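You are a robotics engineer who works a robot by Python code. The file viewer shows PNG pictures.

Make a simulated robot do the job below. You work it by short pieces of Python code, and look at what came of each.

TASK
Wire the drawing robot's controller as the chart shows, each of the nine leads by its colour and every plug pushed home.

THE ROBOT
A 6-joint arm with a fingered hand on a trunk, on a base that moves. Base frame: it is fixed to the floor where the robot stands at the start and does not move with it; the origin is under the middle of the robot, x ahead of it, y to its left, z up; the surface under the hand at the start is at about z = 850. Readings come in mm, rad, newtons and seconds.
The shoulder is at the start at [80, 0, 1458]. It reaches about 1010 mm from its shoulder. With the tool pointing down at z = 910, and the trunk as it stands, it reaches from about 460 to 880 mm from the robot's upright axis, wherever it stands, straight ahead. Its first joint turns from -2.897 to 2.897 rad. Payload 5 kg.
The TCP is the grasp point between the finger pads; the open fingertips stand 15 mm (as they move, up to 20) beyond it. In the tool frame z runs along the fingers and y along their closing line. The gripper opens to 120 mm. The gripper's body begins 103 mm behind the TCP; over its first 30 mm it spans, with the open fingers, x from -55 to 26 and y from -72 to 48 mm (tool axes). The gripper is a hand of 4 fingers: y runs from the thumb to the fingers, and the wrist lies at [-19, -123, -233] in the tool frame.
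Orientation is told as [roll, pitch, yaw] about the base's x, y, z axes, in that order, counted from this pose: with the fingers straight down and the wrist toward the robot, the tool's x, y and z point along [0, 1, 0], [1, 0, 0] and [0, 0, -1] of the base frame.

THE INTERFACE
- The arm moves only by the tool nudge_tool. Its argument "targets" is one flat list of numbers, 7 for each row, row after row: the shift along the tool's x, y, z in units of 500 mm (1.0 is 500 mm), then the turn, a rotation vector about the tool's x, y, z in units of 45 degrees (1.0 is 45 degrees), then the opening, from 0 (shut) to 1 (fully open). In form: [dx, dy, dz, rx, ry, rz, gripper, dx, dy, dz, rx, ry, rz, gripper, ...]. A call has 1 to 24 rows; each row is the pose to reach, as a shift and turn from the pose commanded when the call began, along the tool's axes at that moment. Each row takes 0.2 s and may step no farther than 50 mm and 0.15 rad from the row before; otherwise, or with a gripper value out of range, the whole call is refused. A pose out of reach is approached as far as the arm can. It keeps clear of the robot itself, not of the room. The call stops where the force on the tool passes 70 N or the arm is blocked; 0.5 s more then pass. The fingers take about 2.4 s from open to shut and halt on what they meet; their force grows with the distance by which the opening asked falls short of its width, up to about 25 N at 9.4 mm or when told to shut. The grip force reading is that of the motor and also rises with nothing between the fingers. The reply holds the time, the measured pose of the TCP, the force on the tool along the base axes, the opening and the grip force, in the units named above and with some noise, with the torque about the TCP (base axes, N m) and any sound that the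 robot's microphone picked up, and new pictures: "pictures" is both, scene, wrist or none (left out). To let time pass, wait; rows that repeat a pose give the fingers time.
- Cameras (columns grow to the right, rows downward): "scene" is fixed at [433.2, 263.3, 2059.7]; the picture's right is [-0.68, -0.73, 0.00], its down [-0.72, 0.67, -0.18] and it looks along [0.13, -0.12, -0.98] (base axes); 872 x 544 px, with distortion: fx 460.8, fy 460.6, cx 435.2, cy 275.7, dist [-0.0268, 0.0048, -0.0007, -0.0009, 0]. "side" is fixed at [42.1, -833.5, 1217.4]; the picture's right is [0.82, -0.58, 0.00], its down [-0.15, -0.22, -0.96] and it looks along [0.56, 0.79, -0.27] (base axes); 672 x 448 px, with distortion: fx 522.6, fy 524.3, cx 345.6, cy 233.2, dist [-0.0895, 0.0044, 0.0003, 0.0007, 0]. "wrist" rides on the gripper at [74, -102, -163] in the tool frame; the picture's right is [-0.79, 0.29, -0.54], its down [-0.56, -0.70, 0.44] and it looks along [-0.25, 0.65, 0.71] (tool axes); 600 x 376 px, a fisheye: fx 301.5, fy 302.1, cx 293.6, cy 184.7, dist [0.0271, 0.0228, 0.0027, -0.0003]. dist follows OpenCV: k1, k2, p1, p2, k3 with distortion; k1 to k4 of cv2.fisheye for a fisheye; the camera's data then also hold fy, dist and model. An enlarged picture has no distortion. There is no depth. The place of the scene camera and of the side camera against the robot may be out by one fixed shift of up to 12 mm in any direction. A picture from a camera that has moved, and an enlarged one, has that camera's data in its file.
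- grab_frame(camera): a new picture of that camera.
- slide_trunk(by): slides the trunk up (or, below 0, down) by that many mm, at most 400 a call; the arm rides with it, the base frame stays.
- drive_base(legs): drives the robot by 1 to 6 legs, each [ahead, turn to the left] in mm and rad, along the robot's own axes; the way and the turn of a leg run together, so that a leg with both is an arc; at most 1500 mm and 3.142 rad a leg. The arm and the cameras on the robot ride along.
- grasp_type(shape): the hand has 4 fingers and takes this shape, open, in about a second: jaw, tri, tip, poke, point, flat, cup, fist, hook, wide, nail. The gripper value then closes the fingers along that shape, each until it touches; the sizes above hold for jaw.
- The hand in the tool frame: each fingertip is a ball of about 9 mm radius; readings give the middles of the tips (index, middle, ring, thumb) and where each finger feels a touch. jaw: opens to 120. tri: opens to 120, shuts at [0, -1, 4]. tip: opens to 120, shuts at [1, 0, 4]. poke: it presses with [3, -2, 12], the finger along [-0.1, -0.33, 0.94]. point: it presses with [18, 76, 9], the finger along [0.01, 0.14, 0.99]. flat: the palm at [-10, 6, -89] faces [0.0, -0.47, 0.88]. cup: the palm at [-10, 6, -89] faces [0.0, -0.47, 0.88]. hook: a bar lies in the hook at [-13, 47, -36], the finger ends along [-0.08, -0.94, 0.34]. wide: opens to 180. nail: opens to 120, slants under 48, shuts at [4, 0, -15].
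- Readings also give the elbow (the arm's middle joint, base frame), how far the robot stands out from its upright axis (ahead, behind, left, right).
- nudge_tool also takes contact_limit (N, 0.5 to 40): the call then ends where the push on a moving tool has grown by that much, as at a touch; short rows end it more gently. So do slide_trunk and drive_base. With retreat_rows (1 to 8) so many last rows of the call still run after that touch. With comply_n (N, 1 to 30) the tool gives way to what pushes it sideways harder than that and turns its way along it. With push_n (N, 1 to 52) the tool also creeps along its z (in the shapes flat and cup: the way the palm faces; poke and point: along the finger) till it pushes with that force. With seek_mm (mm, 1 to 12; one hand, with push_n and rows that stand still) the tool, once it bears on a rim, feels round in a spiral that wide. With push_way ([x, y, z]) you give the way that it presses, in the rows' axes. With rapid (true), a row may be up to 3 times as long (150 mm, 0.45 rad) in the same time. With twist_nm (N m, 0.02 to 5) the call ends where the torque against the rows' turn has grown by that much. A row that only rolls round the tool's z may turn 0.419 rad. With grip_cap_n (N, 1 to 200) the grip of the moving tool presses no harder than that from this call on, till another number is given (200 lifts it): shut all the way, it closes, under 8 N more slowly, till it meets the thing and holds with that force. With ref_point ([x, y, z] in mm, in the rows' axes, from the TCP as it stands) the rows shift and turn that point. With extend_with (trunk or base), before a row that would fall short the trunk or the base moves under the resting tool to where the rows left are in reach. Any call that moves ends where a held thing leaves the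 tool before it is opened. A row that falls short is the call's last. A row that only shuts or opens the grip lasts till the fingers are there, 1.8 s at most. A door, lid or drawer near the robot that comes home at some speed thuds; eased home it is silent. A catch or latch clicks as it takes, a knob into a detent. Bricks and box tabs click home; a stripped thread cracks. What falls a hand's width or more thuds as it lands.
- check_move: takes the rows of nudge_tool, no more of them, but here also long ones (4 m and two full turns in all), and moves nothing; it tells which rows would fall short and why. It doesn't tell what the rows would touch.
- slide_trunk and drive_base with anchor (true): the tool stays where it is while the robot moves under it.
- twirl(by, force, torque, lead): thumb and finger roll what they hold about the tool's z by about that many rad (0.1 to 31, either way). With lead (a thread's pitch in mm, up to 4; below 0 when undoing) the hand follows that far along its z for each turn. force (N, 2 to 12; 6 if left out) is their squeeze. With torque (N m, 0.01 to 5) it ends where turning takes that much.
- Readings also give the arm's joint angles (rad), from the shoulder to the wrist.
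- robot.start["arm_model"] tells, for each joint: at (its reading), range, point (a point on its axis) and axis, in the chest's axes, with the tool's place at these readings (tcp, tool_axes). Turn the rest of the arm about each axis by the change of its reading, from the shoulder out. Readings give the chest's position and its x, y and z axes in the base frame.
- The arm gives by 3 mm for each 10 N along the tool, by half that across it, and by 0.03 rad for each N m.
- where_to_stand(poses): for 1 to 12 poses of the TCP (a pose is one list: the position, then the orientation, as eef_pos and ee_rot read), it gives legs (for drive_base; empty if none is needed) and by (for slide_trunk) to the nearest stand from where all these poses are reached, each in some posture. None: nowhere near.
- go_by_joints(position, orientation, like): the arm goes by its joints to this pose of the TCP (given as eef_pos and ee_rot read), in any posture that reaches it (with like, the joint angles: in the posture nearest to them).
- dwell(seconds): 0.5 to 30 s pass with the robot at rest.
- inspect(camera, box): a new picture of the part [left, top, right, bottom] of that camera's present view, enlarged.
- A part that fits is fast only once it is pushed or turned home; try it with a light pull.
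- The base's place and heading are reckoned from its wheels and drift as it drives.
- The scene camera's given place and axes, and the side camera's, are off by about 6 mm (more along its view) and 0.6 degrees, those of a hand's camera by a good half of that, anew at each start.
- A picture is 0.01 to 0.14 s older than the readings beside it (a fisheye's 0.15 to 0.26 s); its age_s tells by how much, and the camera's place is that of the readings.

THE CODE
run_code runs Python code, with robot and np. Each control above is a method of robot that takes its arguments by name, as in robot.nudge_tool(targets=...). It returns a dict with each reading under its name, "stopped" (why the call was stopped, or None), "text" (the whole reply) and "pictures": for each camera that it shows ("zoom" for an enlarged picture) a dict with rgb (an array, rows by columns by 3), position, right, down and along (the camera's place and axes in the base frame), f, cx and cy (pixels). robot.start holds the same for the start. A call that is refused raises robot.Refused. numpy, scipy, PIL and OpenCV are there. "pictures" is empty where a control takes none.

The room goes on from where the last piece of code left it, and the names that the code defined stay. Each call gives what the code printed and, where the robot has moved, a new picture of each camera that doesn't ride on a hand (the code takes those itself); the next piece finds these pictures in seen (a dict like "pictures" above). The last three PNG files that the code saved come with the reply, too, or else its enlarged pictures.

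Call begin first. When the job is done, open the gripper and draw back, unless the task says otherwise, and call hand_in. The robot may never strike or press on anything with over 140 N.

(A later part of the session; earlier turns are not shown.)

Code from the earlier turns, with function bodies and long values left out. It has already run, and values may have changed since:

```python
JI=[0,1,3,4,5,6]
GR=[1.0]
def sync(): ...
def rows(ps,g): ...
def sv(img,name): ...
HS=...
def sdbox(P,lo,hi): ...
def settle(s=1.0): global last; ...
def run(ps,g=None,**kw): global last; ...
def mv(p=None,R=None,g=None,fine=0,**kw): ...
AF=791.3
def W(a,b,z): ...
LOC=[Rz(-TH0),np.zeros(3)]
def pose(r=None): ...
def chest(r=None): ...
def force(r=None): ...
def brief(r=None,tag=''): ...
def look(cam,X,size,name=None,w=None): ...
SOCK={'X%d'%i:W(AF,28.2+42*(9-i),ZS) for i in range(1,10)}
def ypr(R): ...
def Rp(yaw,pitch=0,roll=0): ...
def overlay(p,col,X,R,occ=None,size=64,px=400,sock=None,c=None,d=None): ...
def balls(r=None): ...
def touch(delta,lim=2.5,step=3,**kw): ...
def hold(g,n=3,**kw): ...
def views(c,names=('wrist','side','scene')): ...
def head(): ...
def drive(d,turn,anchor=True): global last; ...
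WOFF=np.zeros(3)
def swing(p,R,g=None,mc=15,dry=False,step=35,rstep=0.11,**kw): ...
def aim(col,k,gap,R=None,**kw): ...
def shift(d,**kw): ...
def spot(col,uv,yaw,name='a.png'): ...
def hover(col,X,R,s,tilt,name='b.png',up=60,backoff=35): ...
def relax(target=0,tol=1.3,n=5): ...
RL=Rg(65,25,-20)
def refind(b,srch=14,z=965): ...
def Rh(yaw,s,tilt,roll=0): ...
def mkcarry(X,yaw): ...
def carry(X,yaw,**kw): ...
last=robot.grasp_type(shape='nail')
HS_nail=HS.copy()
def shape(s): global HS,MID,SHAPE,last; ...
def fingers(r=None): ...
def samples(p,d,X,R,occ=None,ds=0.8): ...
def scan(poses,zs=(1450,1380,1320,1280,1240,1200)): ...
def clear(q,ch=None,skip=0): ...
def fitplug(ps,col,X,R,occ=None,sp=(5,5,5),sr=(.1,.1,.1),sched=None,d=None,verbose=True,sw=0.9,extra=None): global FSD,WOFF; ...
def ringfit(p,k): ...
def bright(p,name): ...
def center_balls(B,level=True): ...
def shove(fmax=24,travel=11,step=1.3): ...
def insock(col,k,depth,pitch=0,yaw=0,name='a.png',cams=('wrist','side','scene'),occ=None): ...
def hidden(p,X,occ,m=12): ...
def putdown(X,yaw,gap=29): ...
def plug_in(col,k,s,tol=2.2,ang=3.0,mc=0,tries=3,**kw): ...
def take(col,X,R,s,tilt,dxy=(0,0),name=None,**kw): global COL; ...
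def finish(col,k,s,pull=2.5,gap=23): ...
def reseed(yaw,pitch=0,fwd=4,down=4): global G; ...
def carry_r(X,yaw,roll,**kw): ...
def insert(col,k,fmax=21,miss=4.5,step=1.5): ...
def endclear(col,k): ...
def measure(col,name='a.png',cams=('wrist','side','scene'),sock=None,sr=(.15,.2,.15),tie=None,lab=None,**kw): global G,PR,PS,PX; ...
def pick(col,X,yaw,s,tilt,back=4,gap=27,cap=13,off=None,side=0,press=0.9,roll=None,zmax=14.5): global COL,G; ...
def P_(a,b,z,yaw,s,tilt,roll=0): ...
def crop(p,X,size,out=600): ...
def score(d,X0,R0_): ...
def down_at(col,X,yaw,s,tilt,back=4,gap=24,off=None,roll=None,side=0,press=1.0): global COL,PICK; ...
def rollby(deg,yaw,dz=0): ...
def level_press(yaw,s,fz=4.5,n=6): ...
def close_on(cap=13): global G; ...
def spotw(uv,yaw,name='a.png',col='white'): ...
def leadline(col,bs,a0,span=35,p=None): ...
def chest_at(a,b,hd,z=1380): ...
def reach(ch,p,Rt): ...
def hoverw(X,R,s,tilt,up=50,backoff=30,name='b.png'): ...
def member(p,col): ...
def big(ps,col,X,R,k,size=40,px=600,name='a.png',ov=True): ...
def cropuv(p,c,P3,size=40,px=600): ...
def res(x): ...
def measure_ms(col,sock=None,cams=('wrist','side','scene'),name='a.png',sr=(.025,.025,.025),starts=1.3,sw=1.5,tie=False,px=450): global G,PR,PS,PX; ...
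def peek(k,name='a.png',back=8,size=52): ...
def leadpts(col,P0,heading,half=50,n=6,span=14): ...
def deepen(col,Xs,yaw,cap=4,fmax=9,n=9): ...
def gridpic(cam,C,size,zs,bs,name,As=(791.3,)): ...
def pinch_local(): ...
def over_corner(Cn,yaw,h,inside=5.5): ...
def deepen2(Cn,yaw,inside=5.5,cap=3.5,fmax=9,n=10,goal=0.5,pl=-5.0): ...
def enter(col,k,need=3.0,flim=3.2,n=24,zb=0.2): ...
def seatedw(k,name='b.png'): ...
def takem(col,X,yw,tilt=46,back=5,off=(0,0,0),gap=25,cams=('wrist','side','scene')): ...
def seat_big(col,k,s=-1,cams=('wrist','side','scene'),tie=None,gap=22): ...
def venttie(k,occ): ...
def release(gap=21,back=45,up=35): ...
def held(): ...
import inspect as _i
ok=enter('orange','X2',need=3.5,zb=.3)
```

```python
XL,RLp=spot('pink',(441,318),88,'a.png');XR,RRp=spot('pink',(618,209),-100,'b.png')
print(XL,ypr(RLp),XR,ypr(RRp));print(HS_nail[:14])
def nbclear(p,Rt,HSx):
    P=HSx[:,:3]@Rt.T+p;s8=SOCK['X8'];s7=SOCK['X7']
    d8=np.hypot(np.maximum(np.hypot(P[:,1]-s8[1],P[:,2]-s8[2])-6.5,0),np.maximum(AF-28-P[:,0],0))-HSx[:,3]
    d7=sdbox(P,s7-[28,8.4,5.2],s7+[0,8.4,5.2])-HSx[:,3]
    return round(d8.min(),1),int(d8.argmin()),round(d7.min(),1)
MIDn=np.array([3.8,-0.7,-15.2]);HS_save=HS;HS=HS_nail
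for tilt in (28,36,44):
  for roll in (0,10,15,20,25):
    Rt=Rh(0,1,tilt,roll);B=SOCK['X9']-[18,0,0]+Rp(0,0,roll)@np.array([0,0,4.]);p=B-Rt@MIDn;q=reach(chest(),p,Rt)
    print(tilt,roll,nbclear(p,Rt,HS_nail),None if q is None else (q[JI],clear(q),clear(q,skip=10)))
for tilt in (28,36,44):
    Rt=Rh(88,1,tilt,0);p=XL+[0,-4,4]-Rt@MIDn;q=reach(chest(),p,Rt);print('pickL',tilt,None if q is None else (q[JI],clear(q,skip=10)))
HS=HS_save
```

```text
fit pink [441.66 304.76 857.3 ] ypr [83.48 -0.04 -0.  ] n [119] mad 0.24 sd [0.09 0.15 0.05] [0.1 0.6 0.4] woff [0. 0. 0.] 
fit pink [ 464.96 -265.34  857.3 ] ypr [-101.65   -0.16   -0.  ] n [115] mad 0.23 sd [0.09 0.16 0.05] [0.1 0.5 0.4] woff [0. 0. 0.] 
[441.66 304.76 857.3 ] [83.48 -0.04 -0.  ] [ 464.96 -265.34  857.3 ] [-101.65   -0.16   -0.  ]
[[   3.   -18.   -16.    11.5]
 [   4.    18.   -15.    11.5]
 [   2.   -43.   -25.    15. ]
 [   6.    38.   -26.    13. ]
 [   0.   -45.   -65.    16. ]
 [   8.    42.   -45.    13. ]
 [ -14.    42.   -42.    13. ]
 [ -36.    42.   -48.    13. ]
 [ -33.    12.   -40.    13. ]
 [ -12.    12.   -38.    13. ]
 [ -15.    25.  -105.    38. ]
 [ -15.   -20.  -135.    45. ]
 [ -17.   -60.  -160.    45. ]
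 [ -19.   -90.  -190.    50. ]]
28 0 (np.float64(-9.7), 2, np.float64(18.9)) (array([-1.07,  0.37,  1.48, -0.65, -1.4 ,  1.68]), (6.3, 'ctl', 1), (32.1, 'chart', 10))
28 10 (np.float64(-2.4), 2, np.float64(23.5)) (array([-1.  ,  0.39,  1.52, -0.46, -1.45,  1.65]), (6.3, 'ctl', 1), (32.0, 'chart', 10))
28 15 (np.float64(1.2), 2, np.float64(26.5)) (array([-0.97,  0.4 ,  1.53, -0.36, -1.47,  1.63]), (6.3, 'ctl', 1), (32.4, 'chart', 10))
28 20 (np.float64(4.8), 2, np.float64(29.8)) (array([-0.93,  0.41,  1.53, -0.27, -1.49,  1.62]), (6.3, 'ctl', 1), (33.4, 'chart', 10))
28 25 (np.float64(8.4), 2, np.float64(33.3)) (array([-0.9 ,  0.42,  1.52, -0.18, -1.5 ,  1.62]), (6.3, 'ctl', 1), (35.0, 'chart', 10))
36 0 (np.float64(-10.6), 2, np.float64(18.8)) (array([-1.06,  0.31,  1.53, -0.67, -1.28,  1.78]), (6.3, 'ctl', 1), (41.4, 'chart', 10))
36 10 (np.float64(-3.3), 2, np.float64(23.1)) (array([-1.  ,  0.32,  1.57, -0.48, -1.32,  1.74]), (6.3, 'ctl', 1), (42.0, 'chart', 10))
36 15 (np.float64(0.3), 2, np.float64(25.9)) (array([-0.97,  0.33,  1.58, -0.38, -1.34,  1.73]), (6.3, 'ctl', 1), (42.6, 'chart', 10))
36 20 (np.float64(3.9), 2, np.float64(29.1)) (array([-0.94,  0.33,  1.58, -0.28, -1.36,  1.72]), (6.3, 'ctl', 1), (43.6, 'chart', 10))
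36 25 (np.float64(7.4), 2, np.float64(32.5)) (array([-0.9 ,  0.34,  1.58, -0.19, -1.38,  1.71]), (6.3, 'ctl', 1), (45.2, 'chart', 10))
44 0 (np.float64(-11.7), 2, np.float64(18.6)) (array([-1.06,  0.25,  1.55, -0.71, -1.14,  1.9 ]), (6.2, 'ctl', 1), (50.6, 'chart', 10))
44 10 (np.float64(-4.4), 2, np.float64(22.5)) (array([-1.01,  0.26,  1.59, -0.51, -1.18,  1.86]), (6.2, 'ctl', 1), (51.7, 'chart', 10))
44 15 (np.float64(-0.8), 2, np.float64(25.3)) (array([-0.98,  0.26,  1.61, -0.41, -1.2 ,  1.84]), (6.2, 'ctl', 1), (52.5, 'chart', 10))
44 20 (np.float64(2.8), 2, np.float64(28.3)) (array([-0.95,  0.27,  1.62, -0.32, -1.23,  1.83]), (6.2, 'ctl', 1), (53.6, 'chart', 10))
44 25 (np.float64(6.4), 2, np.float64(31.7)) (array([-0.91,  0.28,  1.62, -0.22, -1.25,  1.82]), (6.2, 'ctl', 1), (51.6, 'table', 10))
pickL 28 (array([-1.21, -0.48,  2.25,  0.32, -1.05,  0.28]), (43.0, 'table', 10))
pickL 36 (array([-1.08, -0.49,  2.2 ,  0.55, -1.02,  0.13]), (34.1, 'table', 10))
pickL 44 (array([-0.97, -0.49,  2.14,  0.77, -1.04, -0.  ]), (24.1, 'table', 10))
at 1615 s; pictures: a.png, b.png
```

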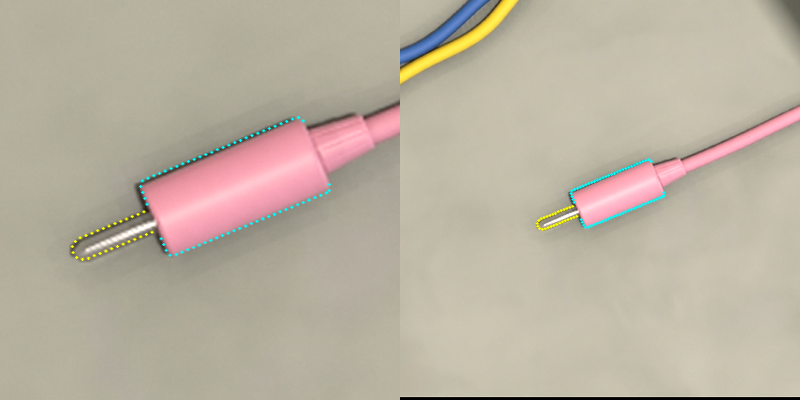

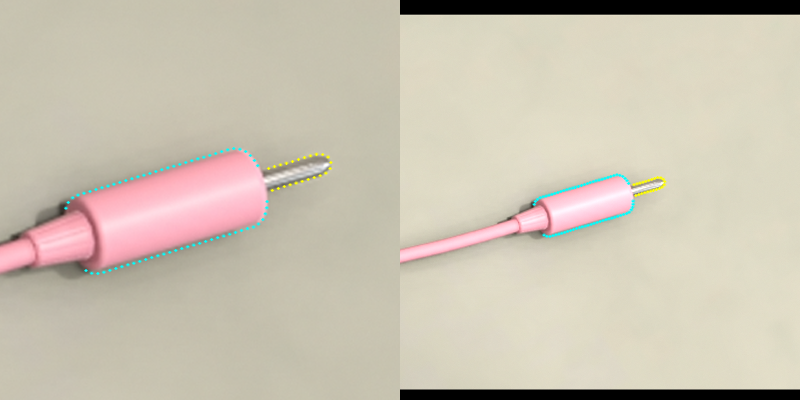

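```python
HS=HS_nail
def PN(X,yaw,s,tilt,roll=0):
    Rt=Rh(yaw,s,tilt,roll);return np.array(X)+Rp(yaw,0,roll)@np.array([-4,0,4.])-Rt@MIDn,Rt
print('pickL');scan([PN(XL,83,1,t) for t in (22,30)],zs=(1500,1470,1440,1410))
print('pickR normal');scan([PN(XR,-102,1,t) for t in (20,30)],zs=(1450,1390,1320,1260))
print('pickR mirrored');scan([PN(XR,-102,-1,t) for t in (20,30)],zs=(1450,1390,1320,1260))
print('FORCE normal');scan([PN(SOCK['FORCE']-[14,0,0],0,1,30,r) for r in (-22,0)],zs=(1450,1390,1320,1260))
print('FORCE mirrored');scan([PN(SOCK['FORCE']-[14,0,0],0,-1,30,r) for r in (-22,0)],zs=(1450,1390,1320,1260))
print('X9 mirrored');scan([PN(SOCK['X9']-[14,0,0],0,-1,30,r) for r in (10,20)],zs=(1450,1390,1320,1260))
HS=HS_save;print(chest())
```

```text
pickL
1500 [-1.38 -0.47  1.96  0.04 -0.76  0.54](6.7, 'table', 8) [-1.25 -0.48  1.92  0.34 -0.68  0.29](0.6, 'table', 8)
1470 [-1.38 -0.48  2.06  0.03 -0.84  0.54](6.7, 'table', 8) [-1.25 -0.5   2.02  0.31 -0.76  0.33](0.6, 'table', 8)
1440 [-1.38 -0.48  2.15  0.03 -0.93  0.54](6.7, 'table', 8) [-1.25 -0.5   2.11  0.29 -0.84  0.36](0.6, 'table', 8)
1410 [-1.38 -0.48  2.23  0.03 -1.02  0.55](6.7, 'table', 8) [-1.25 -0.51  2.2   0.27 -0.93  0.39](0.6, 'table', 8)
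pickR normal
1450 [-0.45  0.59  0.88 -0.56 -1.93  2.76](8.2, 'table', 8) [-0.5   0.56  0.87 -0.67 -1.89  2.89](0.6, 'table', 8)
1390 none none
1320 none none
1260 none none
pickR mirrored
1450 [-0.1   0.08  1.68  0.26 -1.08 -0.93](24.1, 'table', 5) [-0.16  0.02  1.72  0.11 -0.94 -0.91](21.2, 'table', 5)
1390 [-0.1   0.1   1.83  0.24 -1.25 -0.88](24.1, 'table', 5) [-0.16  0.04  1.87  0.1  -1.11 -0.89](21.2, 'table', 5)
1320 [-0.1   0.16  1.97  0.23 -1.45 -0.84](24.1, 'table', 5) [-0.16  0.09  2.02  0.09 -1.31 -0.87](21.2, 'table', 5)
1260 [-0.1   0.24  2.07  0.23 -1.62 -0.8 ](24.1, 'table', 5) [-0.16  0.17  2.12  0.09 -1.49 -0.85](21.2, 'table', 5)
FORCE normal
1450 [-0.94  0.37  1.13 -1.1  -1.01  1.91](16.3, 'small', 5) [-0.83  0.39  1.28 -0.58 -1.09  1.62](16.3, 'small', 5)
1390 [-0.94  0.36  1.33 -1.01 -1.1   1.72](16.3, 'small', 5) [-0.83  0.4   1.44 -0.54 -1.23  1.53](16.3, 'small', 5)
1320 [-0.94  0.38  1.51 -0.94 -1.21  1.54](16.3, 'small', 5) [-0.83  0.44  1.58 -0.52 -1.39  1.43](16.3, 'small', 5)
1260 [-0.94  0.42  1.62 -0.9  -1.3   1.41](-19.4, 'table', 20) [-0.83  0.5   1.67 -0.51 -1.52  1.35](-1.2, 'table', 20)
FORCE mirrored
1450 [-0.6   0.68  0.95  0.47 -1.4  -2.34](-14.4, 'small', 8) none
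1390 [-0.6   0.68  1.11  0.47 -1.55 -2.26](-14.4, 'small', 8) [-0.49  0.85  0.71  0.81 -1.56 -2.35](-14.4, 'small', 8)
1320 [-0.6   0.72  1.25  0.47 -1.71 -2.19](-14.4, 'small', 8) [-0.49  0.84  0.93  0.82 -1.71 -2.2 ](-14.4, 'small', 8)
1260 [-0.6   0.78  1.32  0.48 -1.82 -2.12](-14.4, 'small', 8) [-0.49  0.87  1.04  0.84 -1.81 -2.09](-14.4, 'small', 8)
X9 mirrored
1450 [-0.6   0.71  0.73  0.96 -1.46 -2.31](-14.4, 'ctl', 8) none
1390 [-0.6   0.67  0.97  0.96 -1.58 -2.14](-14.4, 'ctl', 8) [-0.56  0.74  0.76  1.11 -1.58 -2.21](-14.4, 'ctl', 8)
1320 [-0.6   0.68  1.15  0.97 -1.69 -1.98](-14.4, 'ctl', 8) [-0.56  0.72  1.    1.12 -1.68 -2.01](-14.4, 'ctl', 8)
1260 [-0.6   0.72  1.26  0.99 -1.78 -1.86](-14.4, 'ctl', 8) [-0.56  0.74  1.14  1.14 -1.75 -1.87](-14.4, 'ctl', 8)
(array([  91.  ,  228.43, 1391.6 ]), array([[ 0.47,  0.88,  0.  ],
       [-0.88,  0.47,  0.  ],
       [ 0.  , -0.  ,  1.  ]]))
at 1615 s; pictures: none, as the robot has not moved
```

```python
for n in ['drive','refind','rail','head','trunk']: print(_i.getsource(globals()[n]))
print(last['text'][-900:])
HS=HS_nail;cp,cR=chest();hd=head();print(hd)
for d in (0,-40,-70,-100,-140):
    c=cp+cR[:,0]*d
    for z in (1390,1440):
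        ch=(np.r_[c[:2],z],cR);o=[]
        for ps in (PN(XL,83,1,28),PN(SOCK['X9']-[14,0,0],0,1,28,20),PN(SOCK['X9']-[40,30,0],0,1,28,-22)):
            q=reach(ch,*ps);o.append('none' if q is None else str(q[JI])+str(clear(q,ch,10)))
        print(d,ch[0],*o)
HS=HS_save
```

```text
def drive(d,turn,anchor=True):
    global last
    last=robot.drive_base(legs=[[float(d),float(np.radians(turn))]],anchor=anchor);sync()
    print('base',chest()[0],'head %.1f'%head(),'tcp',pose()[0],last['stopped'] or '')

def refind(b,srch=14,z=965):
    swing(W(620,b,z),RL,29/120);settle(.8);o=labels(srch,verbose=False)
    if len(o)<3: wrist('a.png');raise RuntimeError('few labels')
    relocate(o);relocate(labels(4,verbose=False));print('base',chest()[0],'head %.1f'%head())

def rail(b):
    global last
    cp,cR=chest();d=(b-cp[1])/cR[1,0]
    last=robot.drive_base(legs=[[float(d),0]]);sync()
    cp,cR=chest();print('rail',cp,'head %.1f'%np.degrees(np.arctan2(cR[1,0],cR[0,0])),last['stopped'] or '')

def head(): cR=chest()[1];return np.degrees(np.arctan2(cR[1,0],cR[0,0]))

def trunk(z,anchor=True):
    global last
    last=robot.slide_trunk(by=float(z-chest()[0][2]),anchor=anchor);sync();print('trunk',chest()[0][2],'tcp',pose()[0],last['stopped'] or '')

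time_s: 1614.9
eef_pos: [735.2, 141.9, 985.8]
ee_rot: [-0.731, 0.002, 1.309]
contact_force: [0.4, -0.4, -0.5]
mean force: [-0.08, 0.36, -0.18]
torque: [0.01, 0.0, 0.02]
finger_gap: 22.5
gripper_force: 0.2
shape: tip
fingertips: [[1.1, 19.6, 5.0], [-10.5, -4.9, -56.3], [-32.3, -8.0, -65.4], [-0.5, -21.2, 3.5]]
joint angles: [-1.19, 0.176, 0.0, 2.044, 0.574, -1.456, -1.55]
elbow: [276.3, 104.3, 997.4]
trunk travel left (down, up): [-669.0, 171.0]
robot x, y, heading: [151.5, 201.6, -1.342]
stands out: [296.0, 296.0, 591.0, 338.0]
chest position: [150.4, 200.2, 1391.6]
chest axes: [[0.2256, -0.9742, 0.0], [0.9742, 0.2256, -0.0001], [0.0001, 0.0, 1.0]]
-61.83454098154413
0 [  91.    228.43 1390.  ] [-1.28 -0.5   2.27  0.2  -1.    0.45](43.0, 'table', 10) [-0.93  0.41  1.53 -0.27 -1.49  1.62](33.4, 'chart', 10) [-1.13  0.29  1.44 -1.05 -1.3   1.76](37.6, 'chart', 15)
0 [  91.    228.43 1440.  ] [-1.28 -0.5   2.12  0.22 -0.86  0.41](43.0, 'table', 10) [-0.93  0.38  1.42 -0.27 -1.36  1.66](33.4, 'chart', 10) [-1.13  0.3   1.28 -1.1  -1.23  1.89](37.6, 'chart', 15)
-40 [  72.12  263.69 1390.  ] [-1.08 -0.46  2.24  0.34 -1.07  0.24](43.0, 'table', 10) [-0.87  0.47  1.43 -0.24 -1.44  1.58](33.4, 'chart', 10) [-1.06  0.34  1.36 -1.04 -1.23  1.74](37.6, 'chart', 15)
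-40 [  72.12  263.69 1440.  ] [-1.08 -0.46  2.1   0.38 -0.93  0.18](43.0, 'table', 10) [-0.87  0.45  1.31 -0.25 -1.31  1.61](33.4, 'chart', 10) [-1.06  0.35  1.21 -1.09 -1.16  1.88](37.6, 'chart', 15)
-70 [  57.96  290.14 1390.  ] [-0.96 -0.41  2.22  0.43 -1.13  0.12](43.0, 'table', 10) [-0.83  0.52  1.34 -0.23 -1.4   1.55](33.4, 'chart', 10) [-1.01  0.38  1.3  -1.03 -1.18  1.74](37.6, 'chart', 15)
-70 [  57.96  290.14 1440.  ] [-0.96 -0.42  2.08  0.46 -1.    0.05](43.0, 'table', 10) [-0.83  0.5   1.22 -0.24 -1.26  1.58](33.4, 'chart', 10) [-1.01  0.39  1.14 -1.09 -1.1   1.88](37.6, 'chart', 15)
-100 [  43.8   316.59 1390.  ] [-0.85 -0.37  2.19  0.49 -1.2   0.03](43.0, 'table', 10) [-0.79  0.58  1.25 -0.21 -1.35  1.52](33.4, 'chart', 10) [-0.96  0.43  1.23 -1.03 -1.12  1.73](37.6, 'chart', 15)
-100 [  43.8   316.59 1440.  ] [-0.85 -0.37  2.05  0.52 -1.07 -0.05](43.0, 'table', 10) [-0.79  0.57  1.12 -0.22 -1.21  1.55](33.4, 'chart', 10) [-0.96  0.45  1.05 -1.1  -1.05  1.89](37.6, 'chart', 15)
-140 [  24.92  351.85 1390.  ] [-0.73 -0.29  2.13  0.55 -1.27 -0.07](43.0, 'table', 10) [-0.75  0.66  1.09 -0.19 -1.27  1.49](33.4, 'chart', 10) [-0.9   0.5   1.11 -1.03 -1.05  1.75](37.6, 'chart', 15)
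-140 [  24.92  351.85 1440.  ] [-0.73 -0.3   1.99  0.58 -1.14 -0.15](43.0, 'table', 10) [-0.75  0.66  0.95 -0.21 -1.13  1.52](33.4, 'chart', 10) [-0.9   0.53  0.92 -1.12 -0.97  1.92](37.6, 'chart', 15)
at 1615 s; pictures: none, as the robot has not moved
```

```python
swing(W(620,180,1010),RL,29/120);drive(-92,0,anchor=False);refind(170);brief();print(last['stands out'])
```

```text
swing 20 ((99.2, 'chart', 1), 1, 0) to q [-1.06 -0.14  2.36 -0.02 -1.15  0.49]
base [  46.82  310.24 1390.5 ] head -61.8 tcp [ 574.7   259.33 1008.8 ] 
swing 4 ((90.9, 'table', 0), 1, 0) to q [-0.79 -0.05  2.13  0.26 -1.03  0.21]
reloc [ 0.97 -0.3   0.11] deg -0.28 rms 0.04
reloc [-0.06  0.02  0.17] deg -0.02 rms 0.05
base [  48.95  312.33 1391.  ] head -62.1
 t=1623 p [620.68 168.55 963.6 ] F [0.18 0.08 0.14] gap 28.7 gf 0.0 q [-0.79 -0.06  2.13  0.26 -1.03  0.21] 
[462.0, 296.0, 470.0, 338.0]
at 1623 s; pictures: scene, side, 2802_zoom.png, 2803_zoom.png, 2804_zoom.png
```

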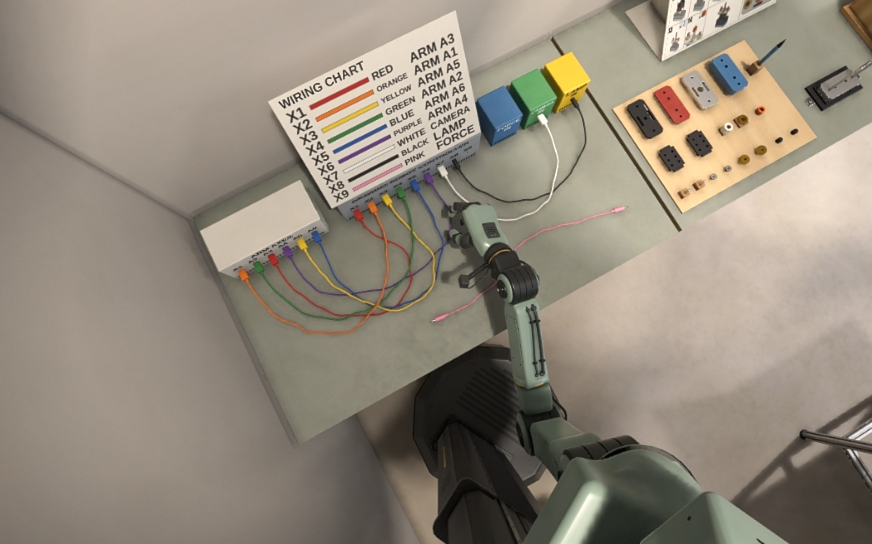

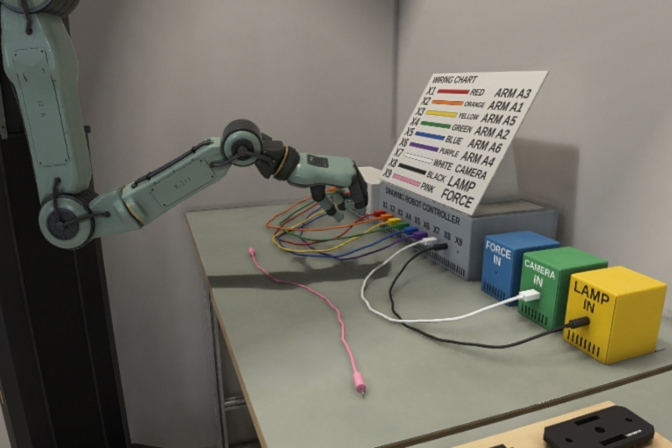

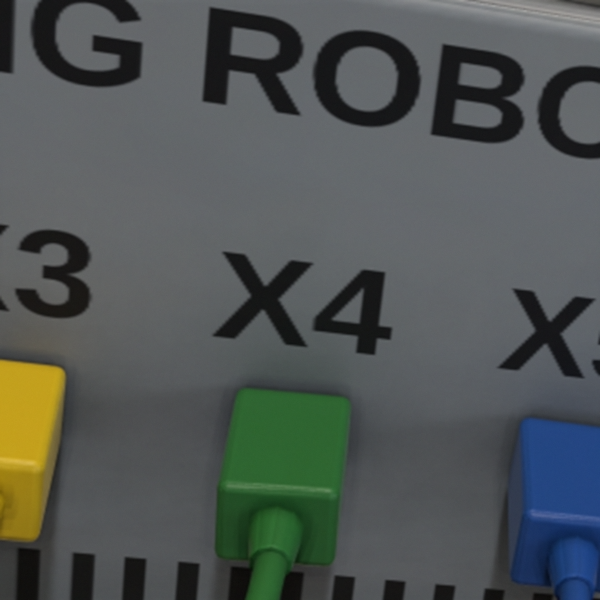

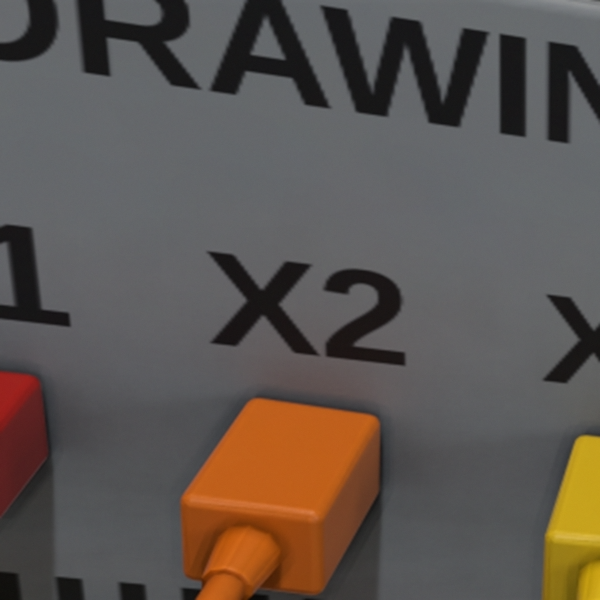

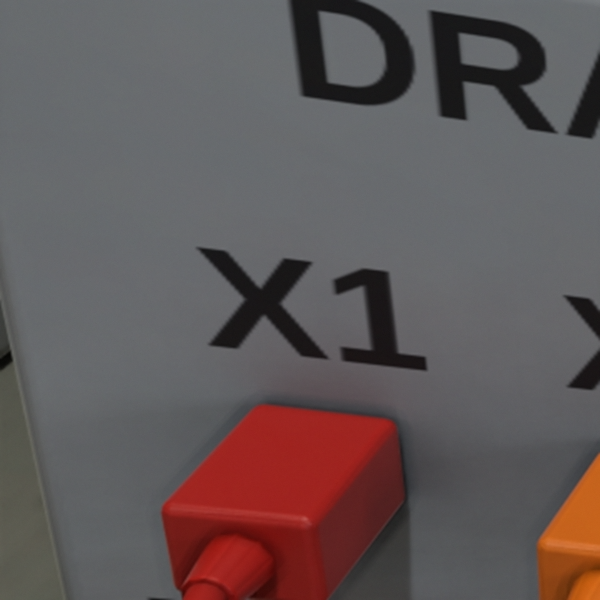

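```python
swing(W(560,230,1010),RL,29/120);shape('nail');hold(29/120,1);hold(29/120,1)
XL,RLp=hover('pink',XL,RLp,1,27,up=65,backoff=30);print(WOFF,*balls())
p=look('scene',XL,200);sv(overlay(p,'pink',XL,RLp,size=200,px=700),'a.png')
```

```text
swing 3 ((105.8, 'table', 0), 1, 0) to q [-0.94 -0.18  2.4   0.1  -1.15  0.38]
swing 5 ((59.9, 'table', 1), 1, 0) to q [-0.79 -0.35  2.36  0.46 -1.38  0.09]
  >> out of reach, approached as far as the arm can: row 5 (row 5: the arm would meet the robot's body; short by 17.0 mm and 0.052 rad)
Traceback (most recent call last):
  File "code223", line 2, in <module>
    XL,RLp=hover('pink',XL,RLp,1,27,up=65,backoff=30);print(WOFF,*balls())
           ~~~~~^^^^^^^^^^^^^^^^^^^^^^^^^^^^^^^^^^^^^
  File "code43", line 9, in hover
    yaw=ypr(R)[0];Rt=Rh(yaw+SK,s,tilt);swing(tcp_for(X-Rp(yaw)[:,0]*backoff+[0,0,up],Rt),Rt,29/120);settle(.8);brief()
                                       ~~~~~^^^^^^^^^^^^^^^^^^^^^^^^^^^^^^^^^^^^^^^^^^^^^^^^^^^^^^^
  File "code35", line 23, in swing
    if not dry: run(best[0],g,**kw)
                ~~~^^^^^^^^^^^^^^^^
  File "code19", line 15, in run
    sync();raise RuntimeError('fell short')
           ^^^^^^^^^^^^^^^^^^^^^^^^^^^^^^^^
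RuntimeError: fell short
at 1629 s; pictures: scene, side
```

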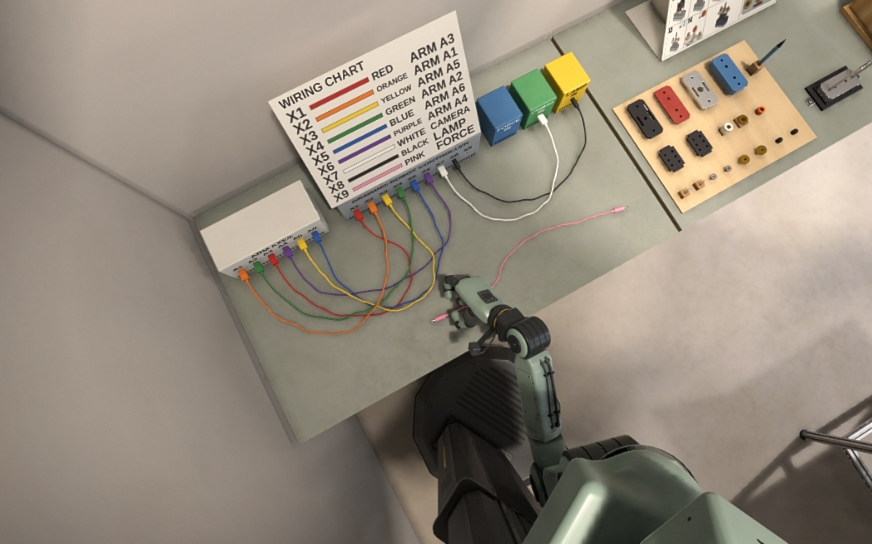

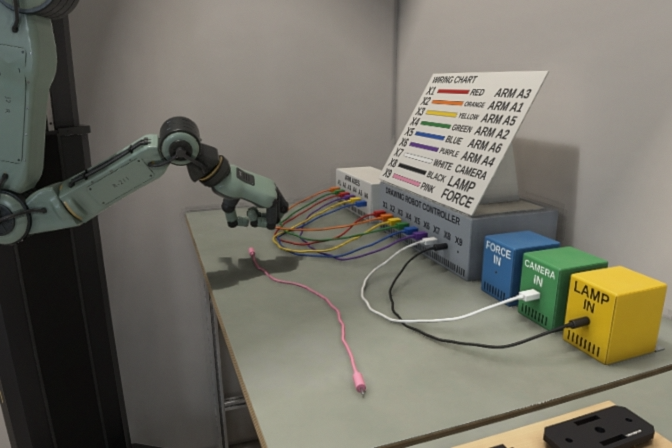

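```python
brief();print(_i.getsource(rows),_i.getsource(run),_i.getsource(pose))
sync()
def cm(ps):
    r=robot.check_move(targets=rows(ps,GR[0]) if True else None);print(r['text'][:600])
print(last['elbow'],last['chest position'])
```

```text
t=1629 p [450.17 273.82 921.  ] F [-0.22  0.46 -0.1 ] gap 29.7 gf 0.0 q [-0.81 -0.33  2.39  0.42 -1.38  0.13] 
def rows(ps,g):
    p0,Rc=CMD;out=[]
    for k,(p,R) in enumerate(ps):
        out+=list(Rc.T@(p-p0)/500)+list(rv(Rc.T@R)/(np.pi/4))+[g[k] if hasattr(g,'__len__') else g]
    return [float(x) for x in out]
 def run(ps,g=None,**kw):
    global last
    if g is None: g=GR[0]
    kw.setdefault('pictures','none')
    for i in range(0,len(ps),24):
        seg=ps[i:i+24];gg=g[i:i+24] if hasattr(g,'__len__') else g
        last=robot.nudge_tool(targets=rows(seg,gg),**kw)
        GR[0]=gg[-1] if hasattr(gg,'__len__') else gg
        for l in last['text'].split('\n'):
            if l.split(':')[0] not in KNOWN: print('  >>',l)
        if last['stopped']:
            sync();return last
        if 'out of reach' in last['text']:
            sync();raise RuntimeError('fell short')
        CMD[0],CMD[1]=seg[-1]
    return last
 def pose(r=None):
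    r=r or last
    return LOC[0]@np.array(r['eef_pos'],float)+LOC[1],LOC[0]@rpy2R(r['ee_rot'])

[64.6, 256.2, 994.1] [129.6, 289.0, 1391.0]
at 1629 s; pictures: none, as the robot has not moved
```

```python
def cm(ps,n=400):
    sync();r=robot.check_move(targets=rows(ps,GR[0]));return r['text'][:n].replace('\n',' / ')
for t,dy in ((27,0),(20,0),(12,0),(27,-10)):
    ps=PN(XL,83+dy,1,t);print(t,dy,reach(chest(),*ps)[JI],cm([(ps[0]+[0,0,35],ps[1]),ps]))
def tob(p,R):
    Rb=LOC[0].T@R;pb=LOC[0].T@(p-LOC[1]);return pb,Rb
```

```text
27 0 [-0.88 -0.38  2.2   0.46 -1.18  0.05] would fall short: row 1, 2 (row 1: the arm would meet the robot's body; short by 48.0 mm and 0.07 rad; the last pose is in reach with the trunk moved by -100.0 mm; with extend_with the robot looks for a place from which the rows are in reach) / fingertips at the last pose, as now bent (base frame): [[528.0, 169.0, 860.0], [490.0, 150.0, 888.0], [478.0, 129.0, 887.0], [482.0, 186.0, 860.0]]
20 0 [-0.99 -0.38  2.24  0.28 -1.19  0.13] every row is in reach / fingertips at the last pose, as now bent (base frame): [[528.0, 169.0, 859.0], [492.0, 154.0, 892.0], [479.0, 133.0, 894.0], [482.0, 186.0, 860.0]]
12 0 [-1.11 -0.36  2.26  0.08 -1.23  0.22] every row is in reach / fingertips at the last pose, as now bent (base frame): [[528.0, 169.0, 859.0], [494.0, 158.0, 895.0], [481.0, 138.0, 901.0], [482.0, 186.0, 860.0]]
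27 -10 [-0.99 -0.43  2.23  0.27 -1.07  0.32] would fall short: row 1, 2 (row 1: the arm would meet the robot's body; short by 50.0 mm and 0.105 rad; the last pose is in reach with the trunk moved by -100.0 mm; with extend_with the robot looks for a place from which the rows are in reach) / fingertips at the last pose, as now bent (base frame): [[526.0, 165.0, 859.0], [485.0, 154.0, 888.0], [469.0, 135.0, 887.0], [483.0, 190.0, 860.0]]
at 1629 s; pictures: scene, side
```

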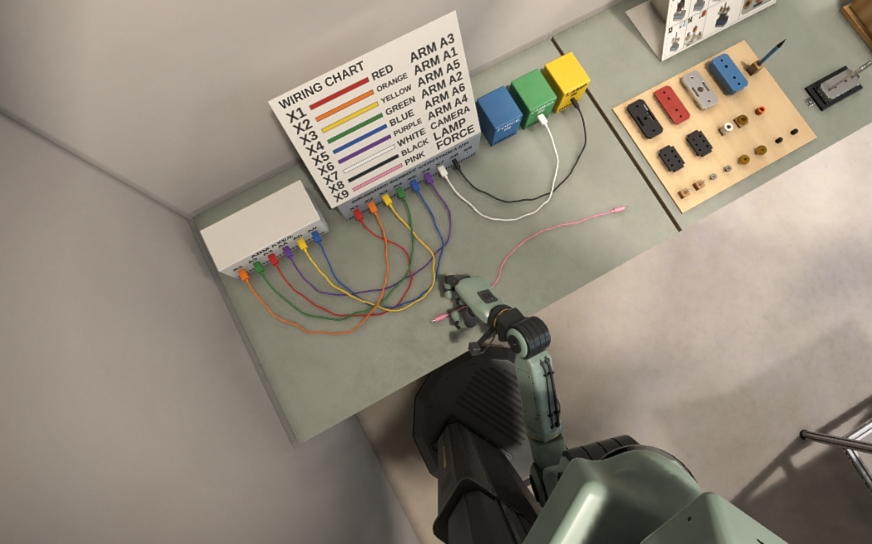

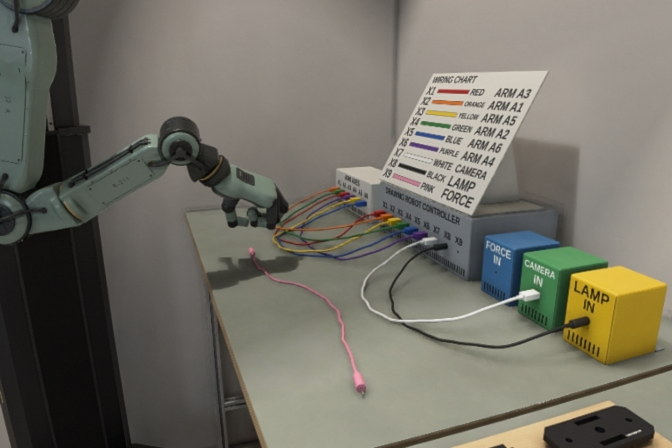

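```python
for t in (20,22):
    for X_,r in ((SOCK['X9']-[13,0,0],20),(SOCK['X9']-[13,0,0],25),(SOCK['X9']-[40,30,0],-22),(SOCK['X9']-[40,0,0],0)):
        ps=PN(X_,0,1,t,r);q=reach(chest(),*ps);print(t,r,q[JI],clear(q,skip=10),clear(q,skip=2),nbclear(*ps,HS_nail))
XL,RLp=hover('pink',XL,RLp,1,20,up=55,backoff=12);print(WOFF,*balls())
p=look('scene',XL,200);sv(overlay(p,'pink',XL,RLp,size=200,px=700),'a.png')
```

```text
20 20 [-0.81  0.64  1.16 -0.23 -1.45  1.45] (21.9, 'chart', 10) (5.9, 'ctl', 3) (np.float64(5.6), 2, np.float64(30.4))
20 25 [-0.78  0.66  1.14 -0.14 -1.46  1.44] (23.8, 'chart', 10) (5.9, 'ctl', 3) (np.float64(9.1), 2, np.float64(33.9))
20 -22 [-0.99  0.49  1.17 -1.02 -1.26  1.66] (17.6, 'chart', 15) (17.6, 'chart', 15) (np.float64(15.4), 2, np.float64(47.5))
20 0 [-0.92  0.51  1.31 -0.59 -1.4   1.5 ] (42.7, 'chart', 15) (32.7, 'ctl', 3) (np.float64(6.9), 2, np.float64(25.1))
22 20 [-0.81  0.62  1.19 -0.22 -1.43  1.47] (24.5, 'chart', 10) (6.3, 'ctl', 3) (np.float64(5.4), 2, np.float64(30.2))
22 25 [-0.78  0.64  1.17 -0.13 -1.45  1.46] (26.3, 'chart', 10) (6.3, 'ctl', 3) (np.float64(9.0), 2, np.float64(33.8))
22 -22 [-0.98  0.47  1.19 -1.02 -1.23  1.67] (22.7, 'chart', 15) (22.7, 'chart', 15) (np.float64(15.6), 2, np.float64(48.4))
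22 0 [-0.92  0.49  1.33 -0.59 -1.37  1.52] (47.8, 'chart', 15) (33.1, 'ctl', 3) (np.float64(7.1), 2, np.float64(25.2))
swing 2 ((49.9, 'table', 1), 1, 0) to q [-0.98 -0.35  2.37  0.25 -1.34  0.21]
 t=1631 p [439.28 293.07 895.  ] F [0.24 0.   0.14] gap 29.7 gf 0.1 q [-0.97 -0.36  2.37  0.25 -1.33  0.2 ] 
fit pink [441.77 304.9  857.02] ypr [83.44 -1.43 -0.  ] n [107, 59, 119] mad 0.11 sd [0.07 0.15 0.17] [0.1 0.6 0.3] woff [ 1.9   2.88 -4.29] 
[ 1.9   2.88 -4.29] [462.55 287.05 910.2 ] [414.1  294.47 911.35]
at 1631 s; pictures: scene, side, b.png, a.png
```

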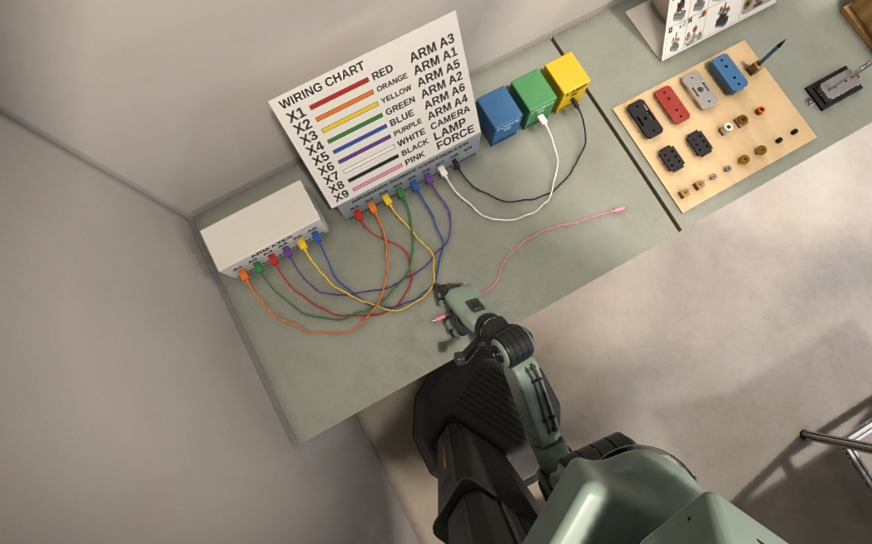

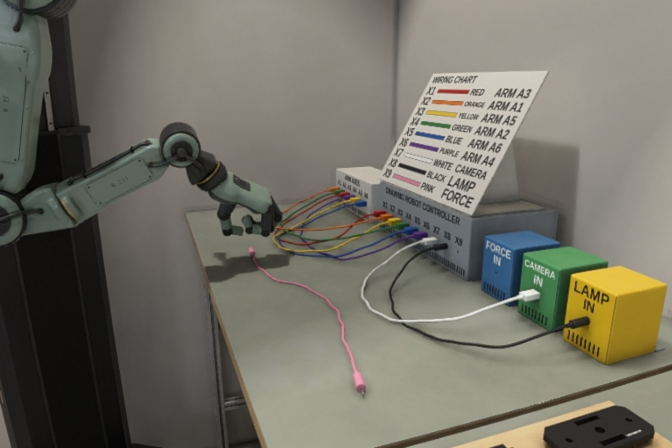

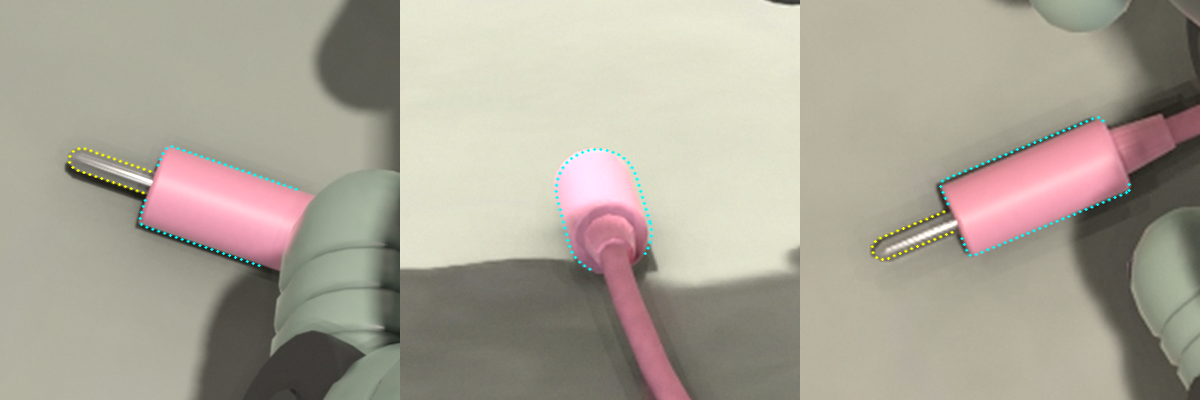

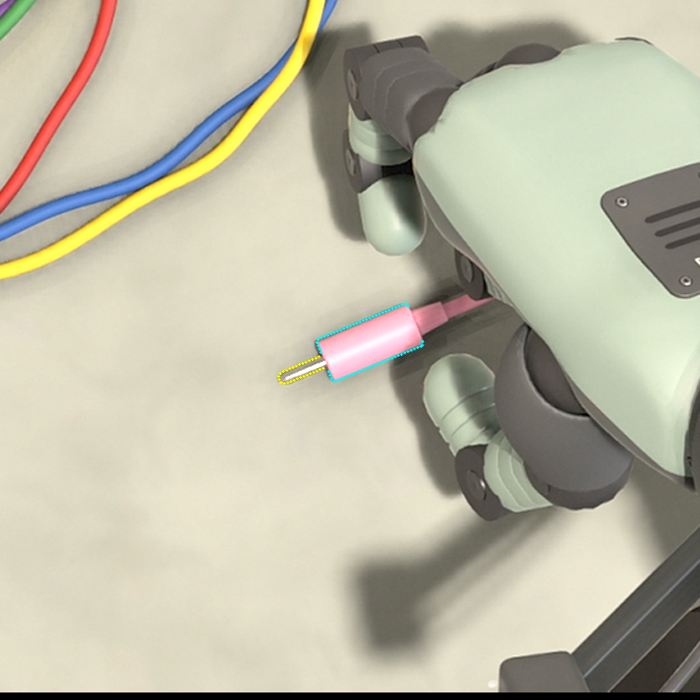

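```python
down_at('pink',XL,83.4,1,20,back=5,gap=24,press=0,off=WOFF*[1,1,0])
if force()[2]<1.5: touch([0,0,-8],2.5,step=2)
print(*balls(),force(),last.get('touch'))
ps=views(XL);sv(np.hstack([overlay(p,'pink',XL,RLp,size=70,px=450) for p in ps]),'a.png')
```

```text
>> stopped in row 7: the force on the tool changed by as much as was asked; the commanded pose now lies on the row's line, as far along as the tool got
down [463.83 299.89 859.61] [421.1  306.32 860.96] want [443.09 302.82] [ 0.3  -0.75  1.8 ] [None, None, None, [-2.3, -17.6, -6.8]]
[463.83 299.89 859.61] [421.1  306.32 860.96] [ 0.3  -0.75  1.8 ] [None, None, None, [-2.3, -17.6, -6.8]]
at 1637 s; pictures: scene, side, a.png
```

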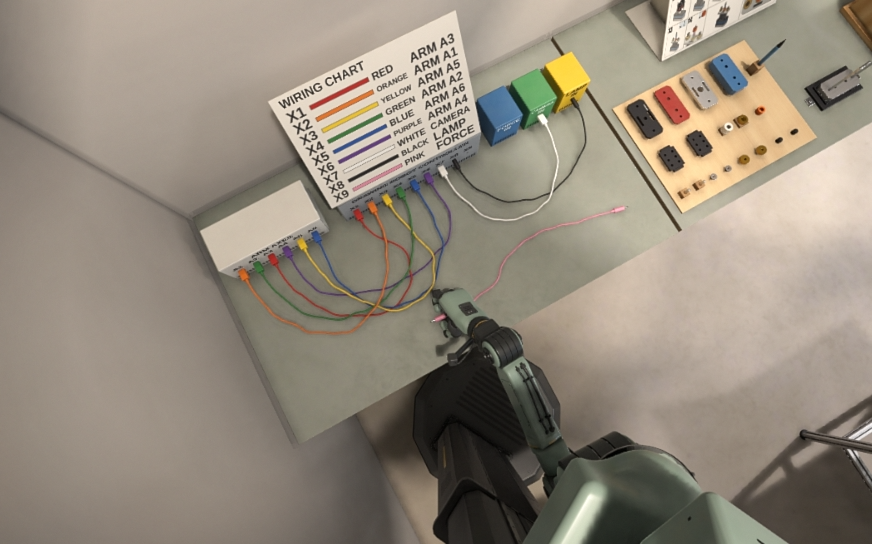

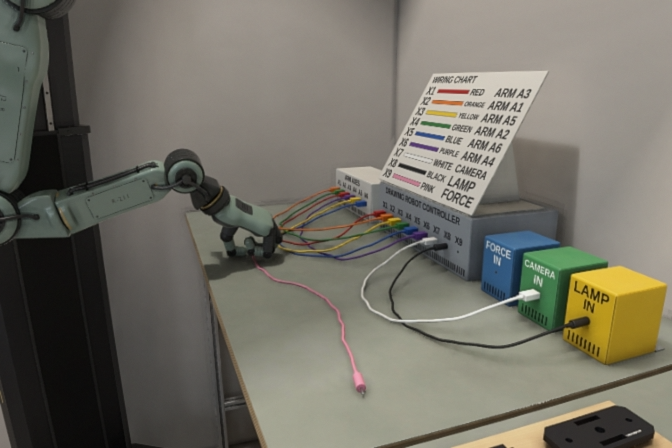

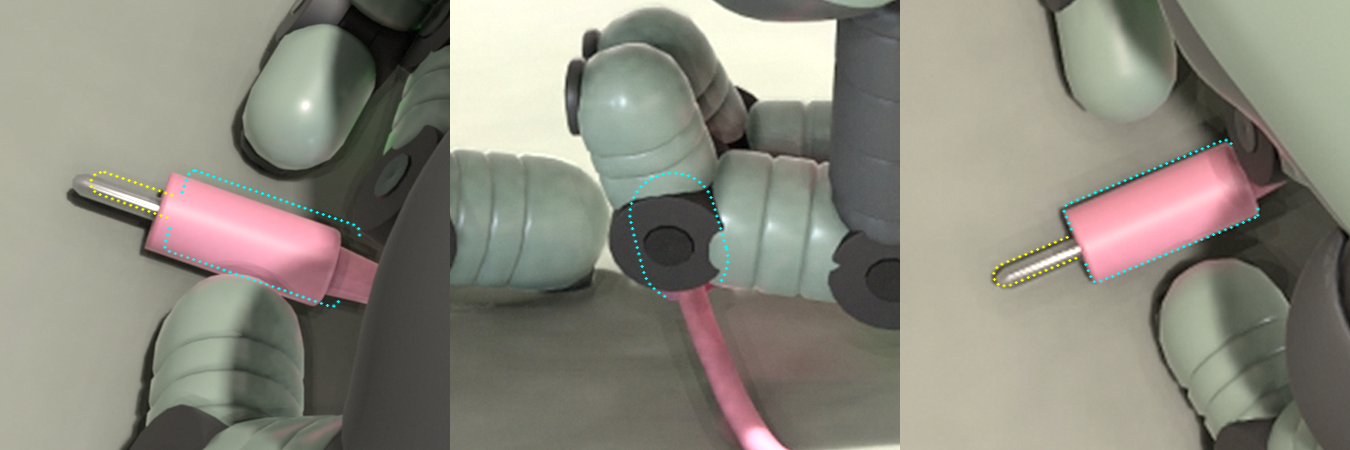

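```python
level_press(83.4,1,fz=4.0);print(*balls(),force(),last.get('touch'))
close_on(10)
ps=views(XL);sv(np.hstack([overlay(p,'pink',XL,RLp,size=70,px=450) for p in ps]),'a.png')
```

```text
roll 1.5 [464.19 299.88 858.85] [421.79 306.3  860.18] [0.44 0.41 4.91] [[-1.7, 18.6, -7.5], None, None, [-1.6, -14.6, -7.3]]
[464.19 299.88 858.85] [421.79 306.3  860.18] [0.44 0.41 4.91] [[-1.7, 18.6, -7.5], None, None, [-1.6, -14.6, -7.3]]
shut [453.11 305.01 859.13] [428.27 307.3  860.65] gap 6.7 10.3 [0.09 0.08 3.49] [[3.7, 5.4, -13.8], None, None, [2.2, -7.1, -12.4]]
at 1640 s; pictures: scene, side, a.png
```

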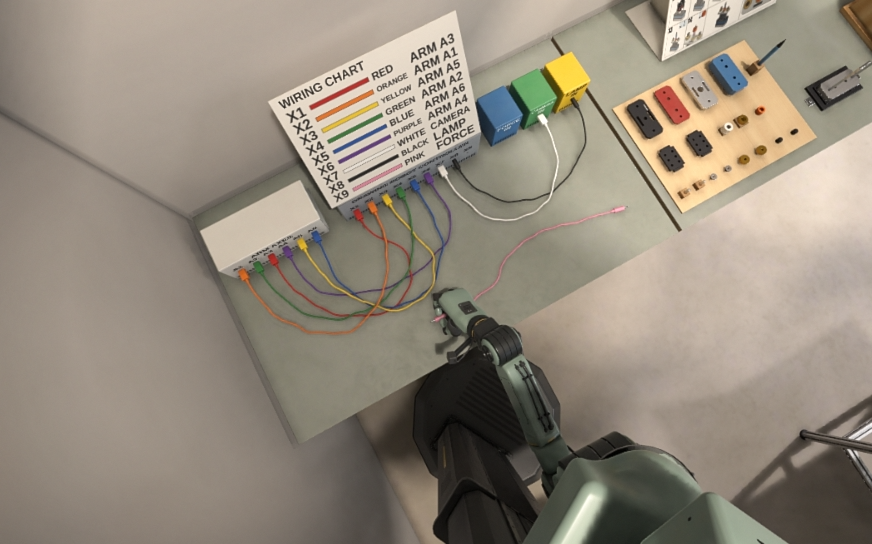

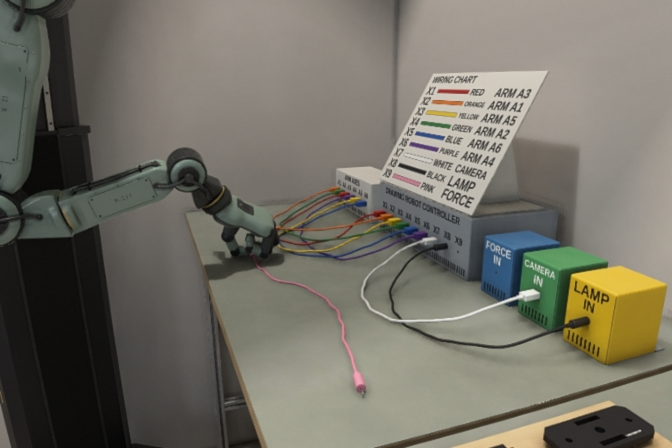

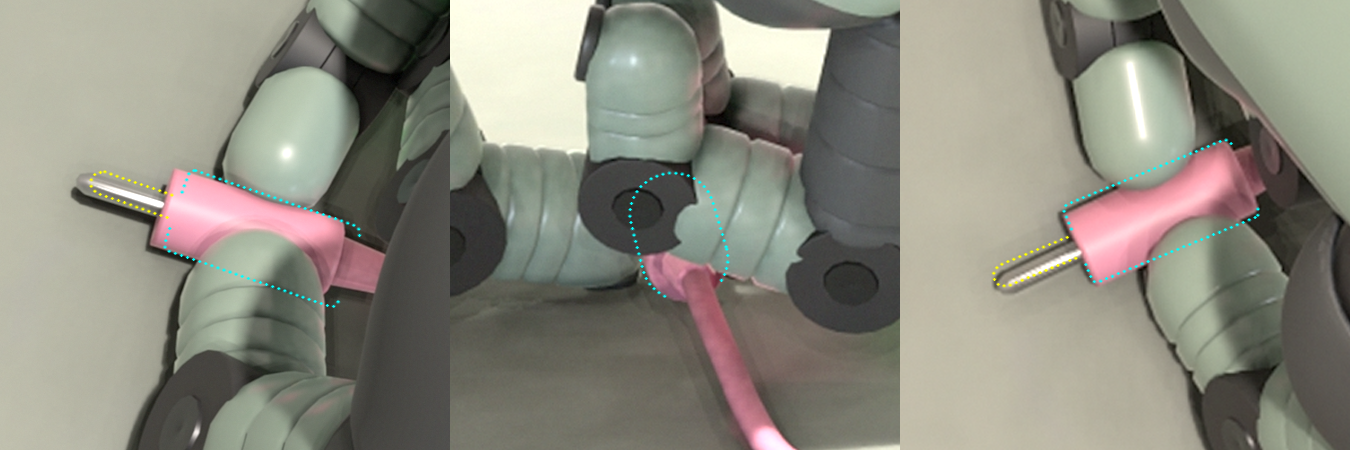

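```python
hold(22/120,1);hold(22/120,1);shift([0,0,3]);p,Rt=pose();mv(p-Rp(83.4)[:,0]*3.5+[0.5,0,0],Rt,mc=-20,fine=1);touch([0,0,-6],2.5,step=1.5);level_press(83.4,1,fz=4.2);print(*balls(),force(),last.get('touch'))
close_on(10)
ps=views(XL);sv(np.hstack([overlay(p,'pink',XL,RLp,size=70,px=450) for p in ps]),'a.png')
```

```text
>> stopped in row 3: the force on the tool changed by as much as was asked; the commanded pose now lies on the row's line, as far along as the tool got
  roll -1.5 [462.46 296.82 859.15] [420.36 301.49 861.08] [ 0.5  -0.13  2.14] [[-1.8, 14.1, -6.8], None, None, [-1.0, -14.9, -7.7]]
  roll 0 [462.94 296.96 859.25] [420.85 301.67 861.18] [-1.73 -0.49  5.75] [[-2.1, 13.5, -7.5], None, None, [-2.5, -15.1, -6.9]]
[462.94 296.96 859.25] [420.85 301.67 861.18] [-1.73 -0.49  5.75] [[-2.1, 13.5, -7.5], None, None, [-2.5, -15.1, -6.9]]
shut [453.1  297.87 859.29] [427.69 299.27 860.55] gap 6.2 9.4 [-0.72  0.41  3.37] [[3.8, 3.1, -13.9], None, None, [2.9, -8.6, -11.6]]
at 1650 s; pictures: scene, side, a.png
```

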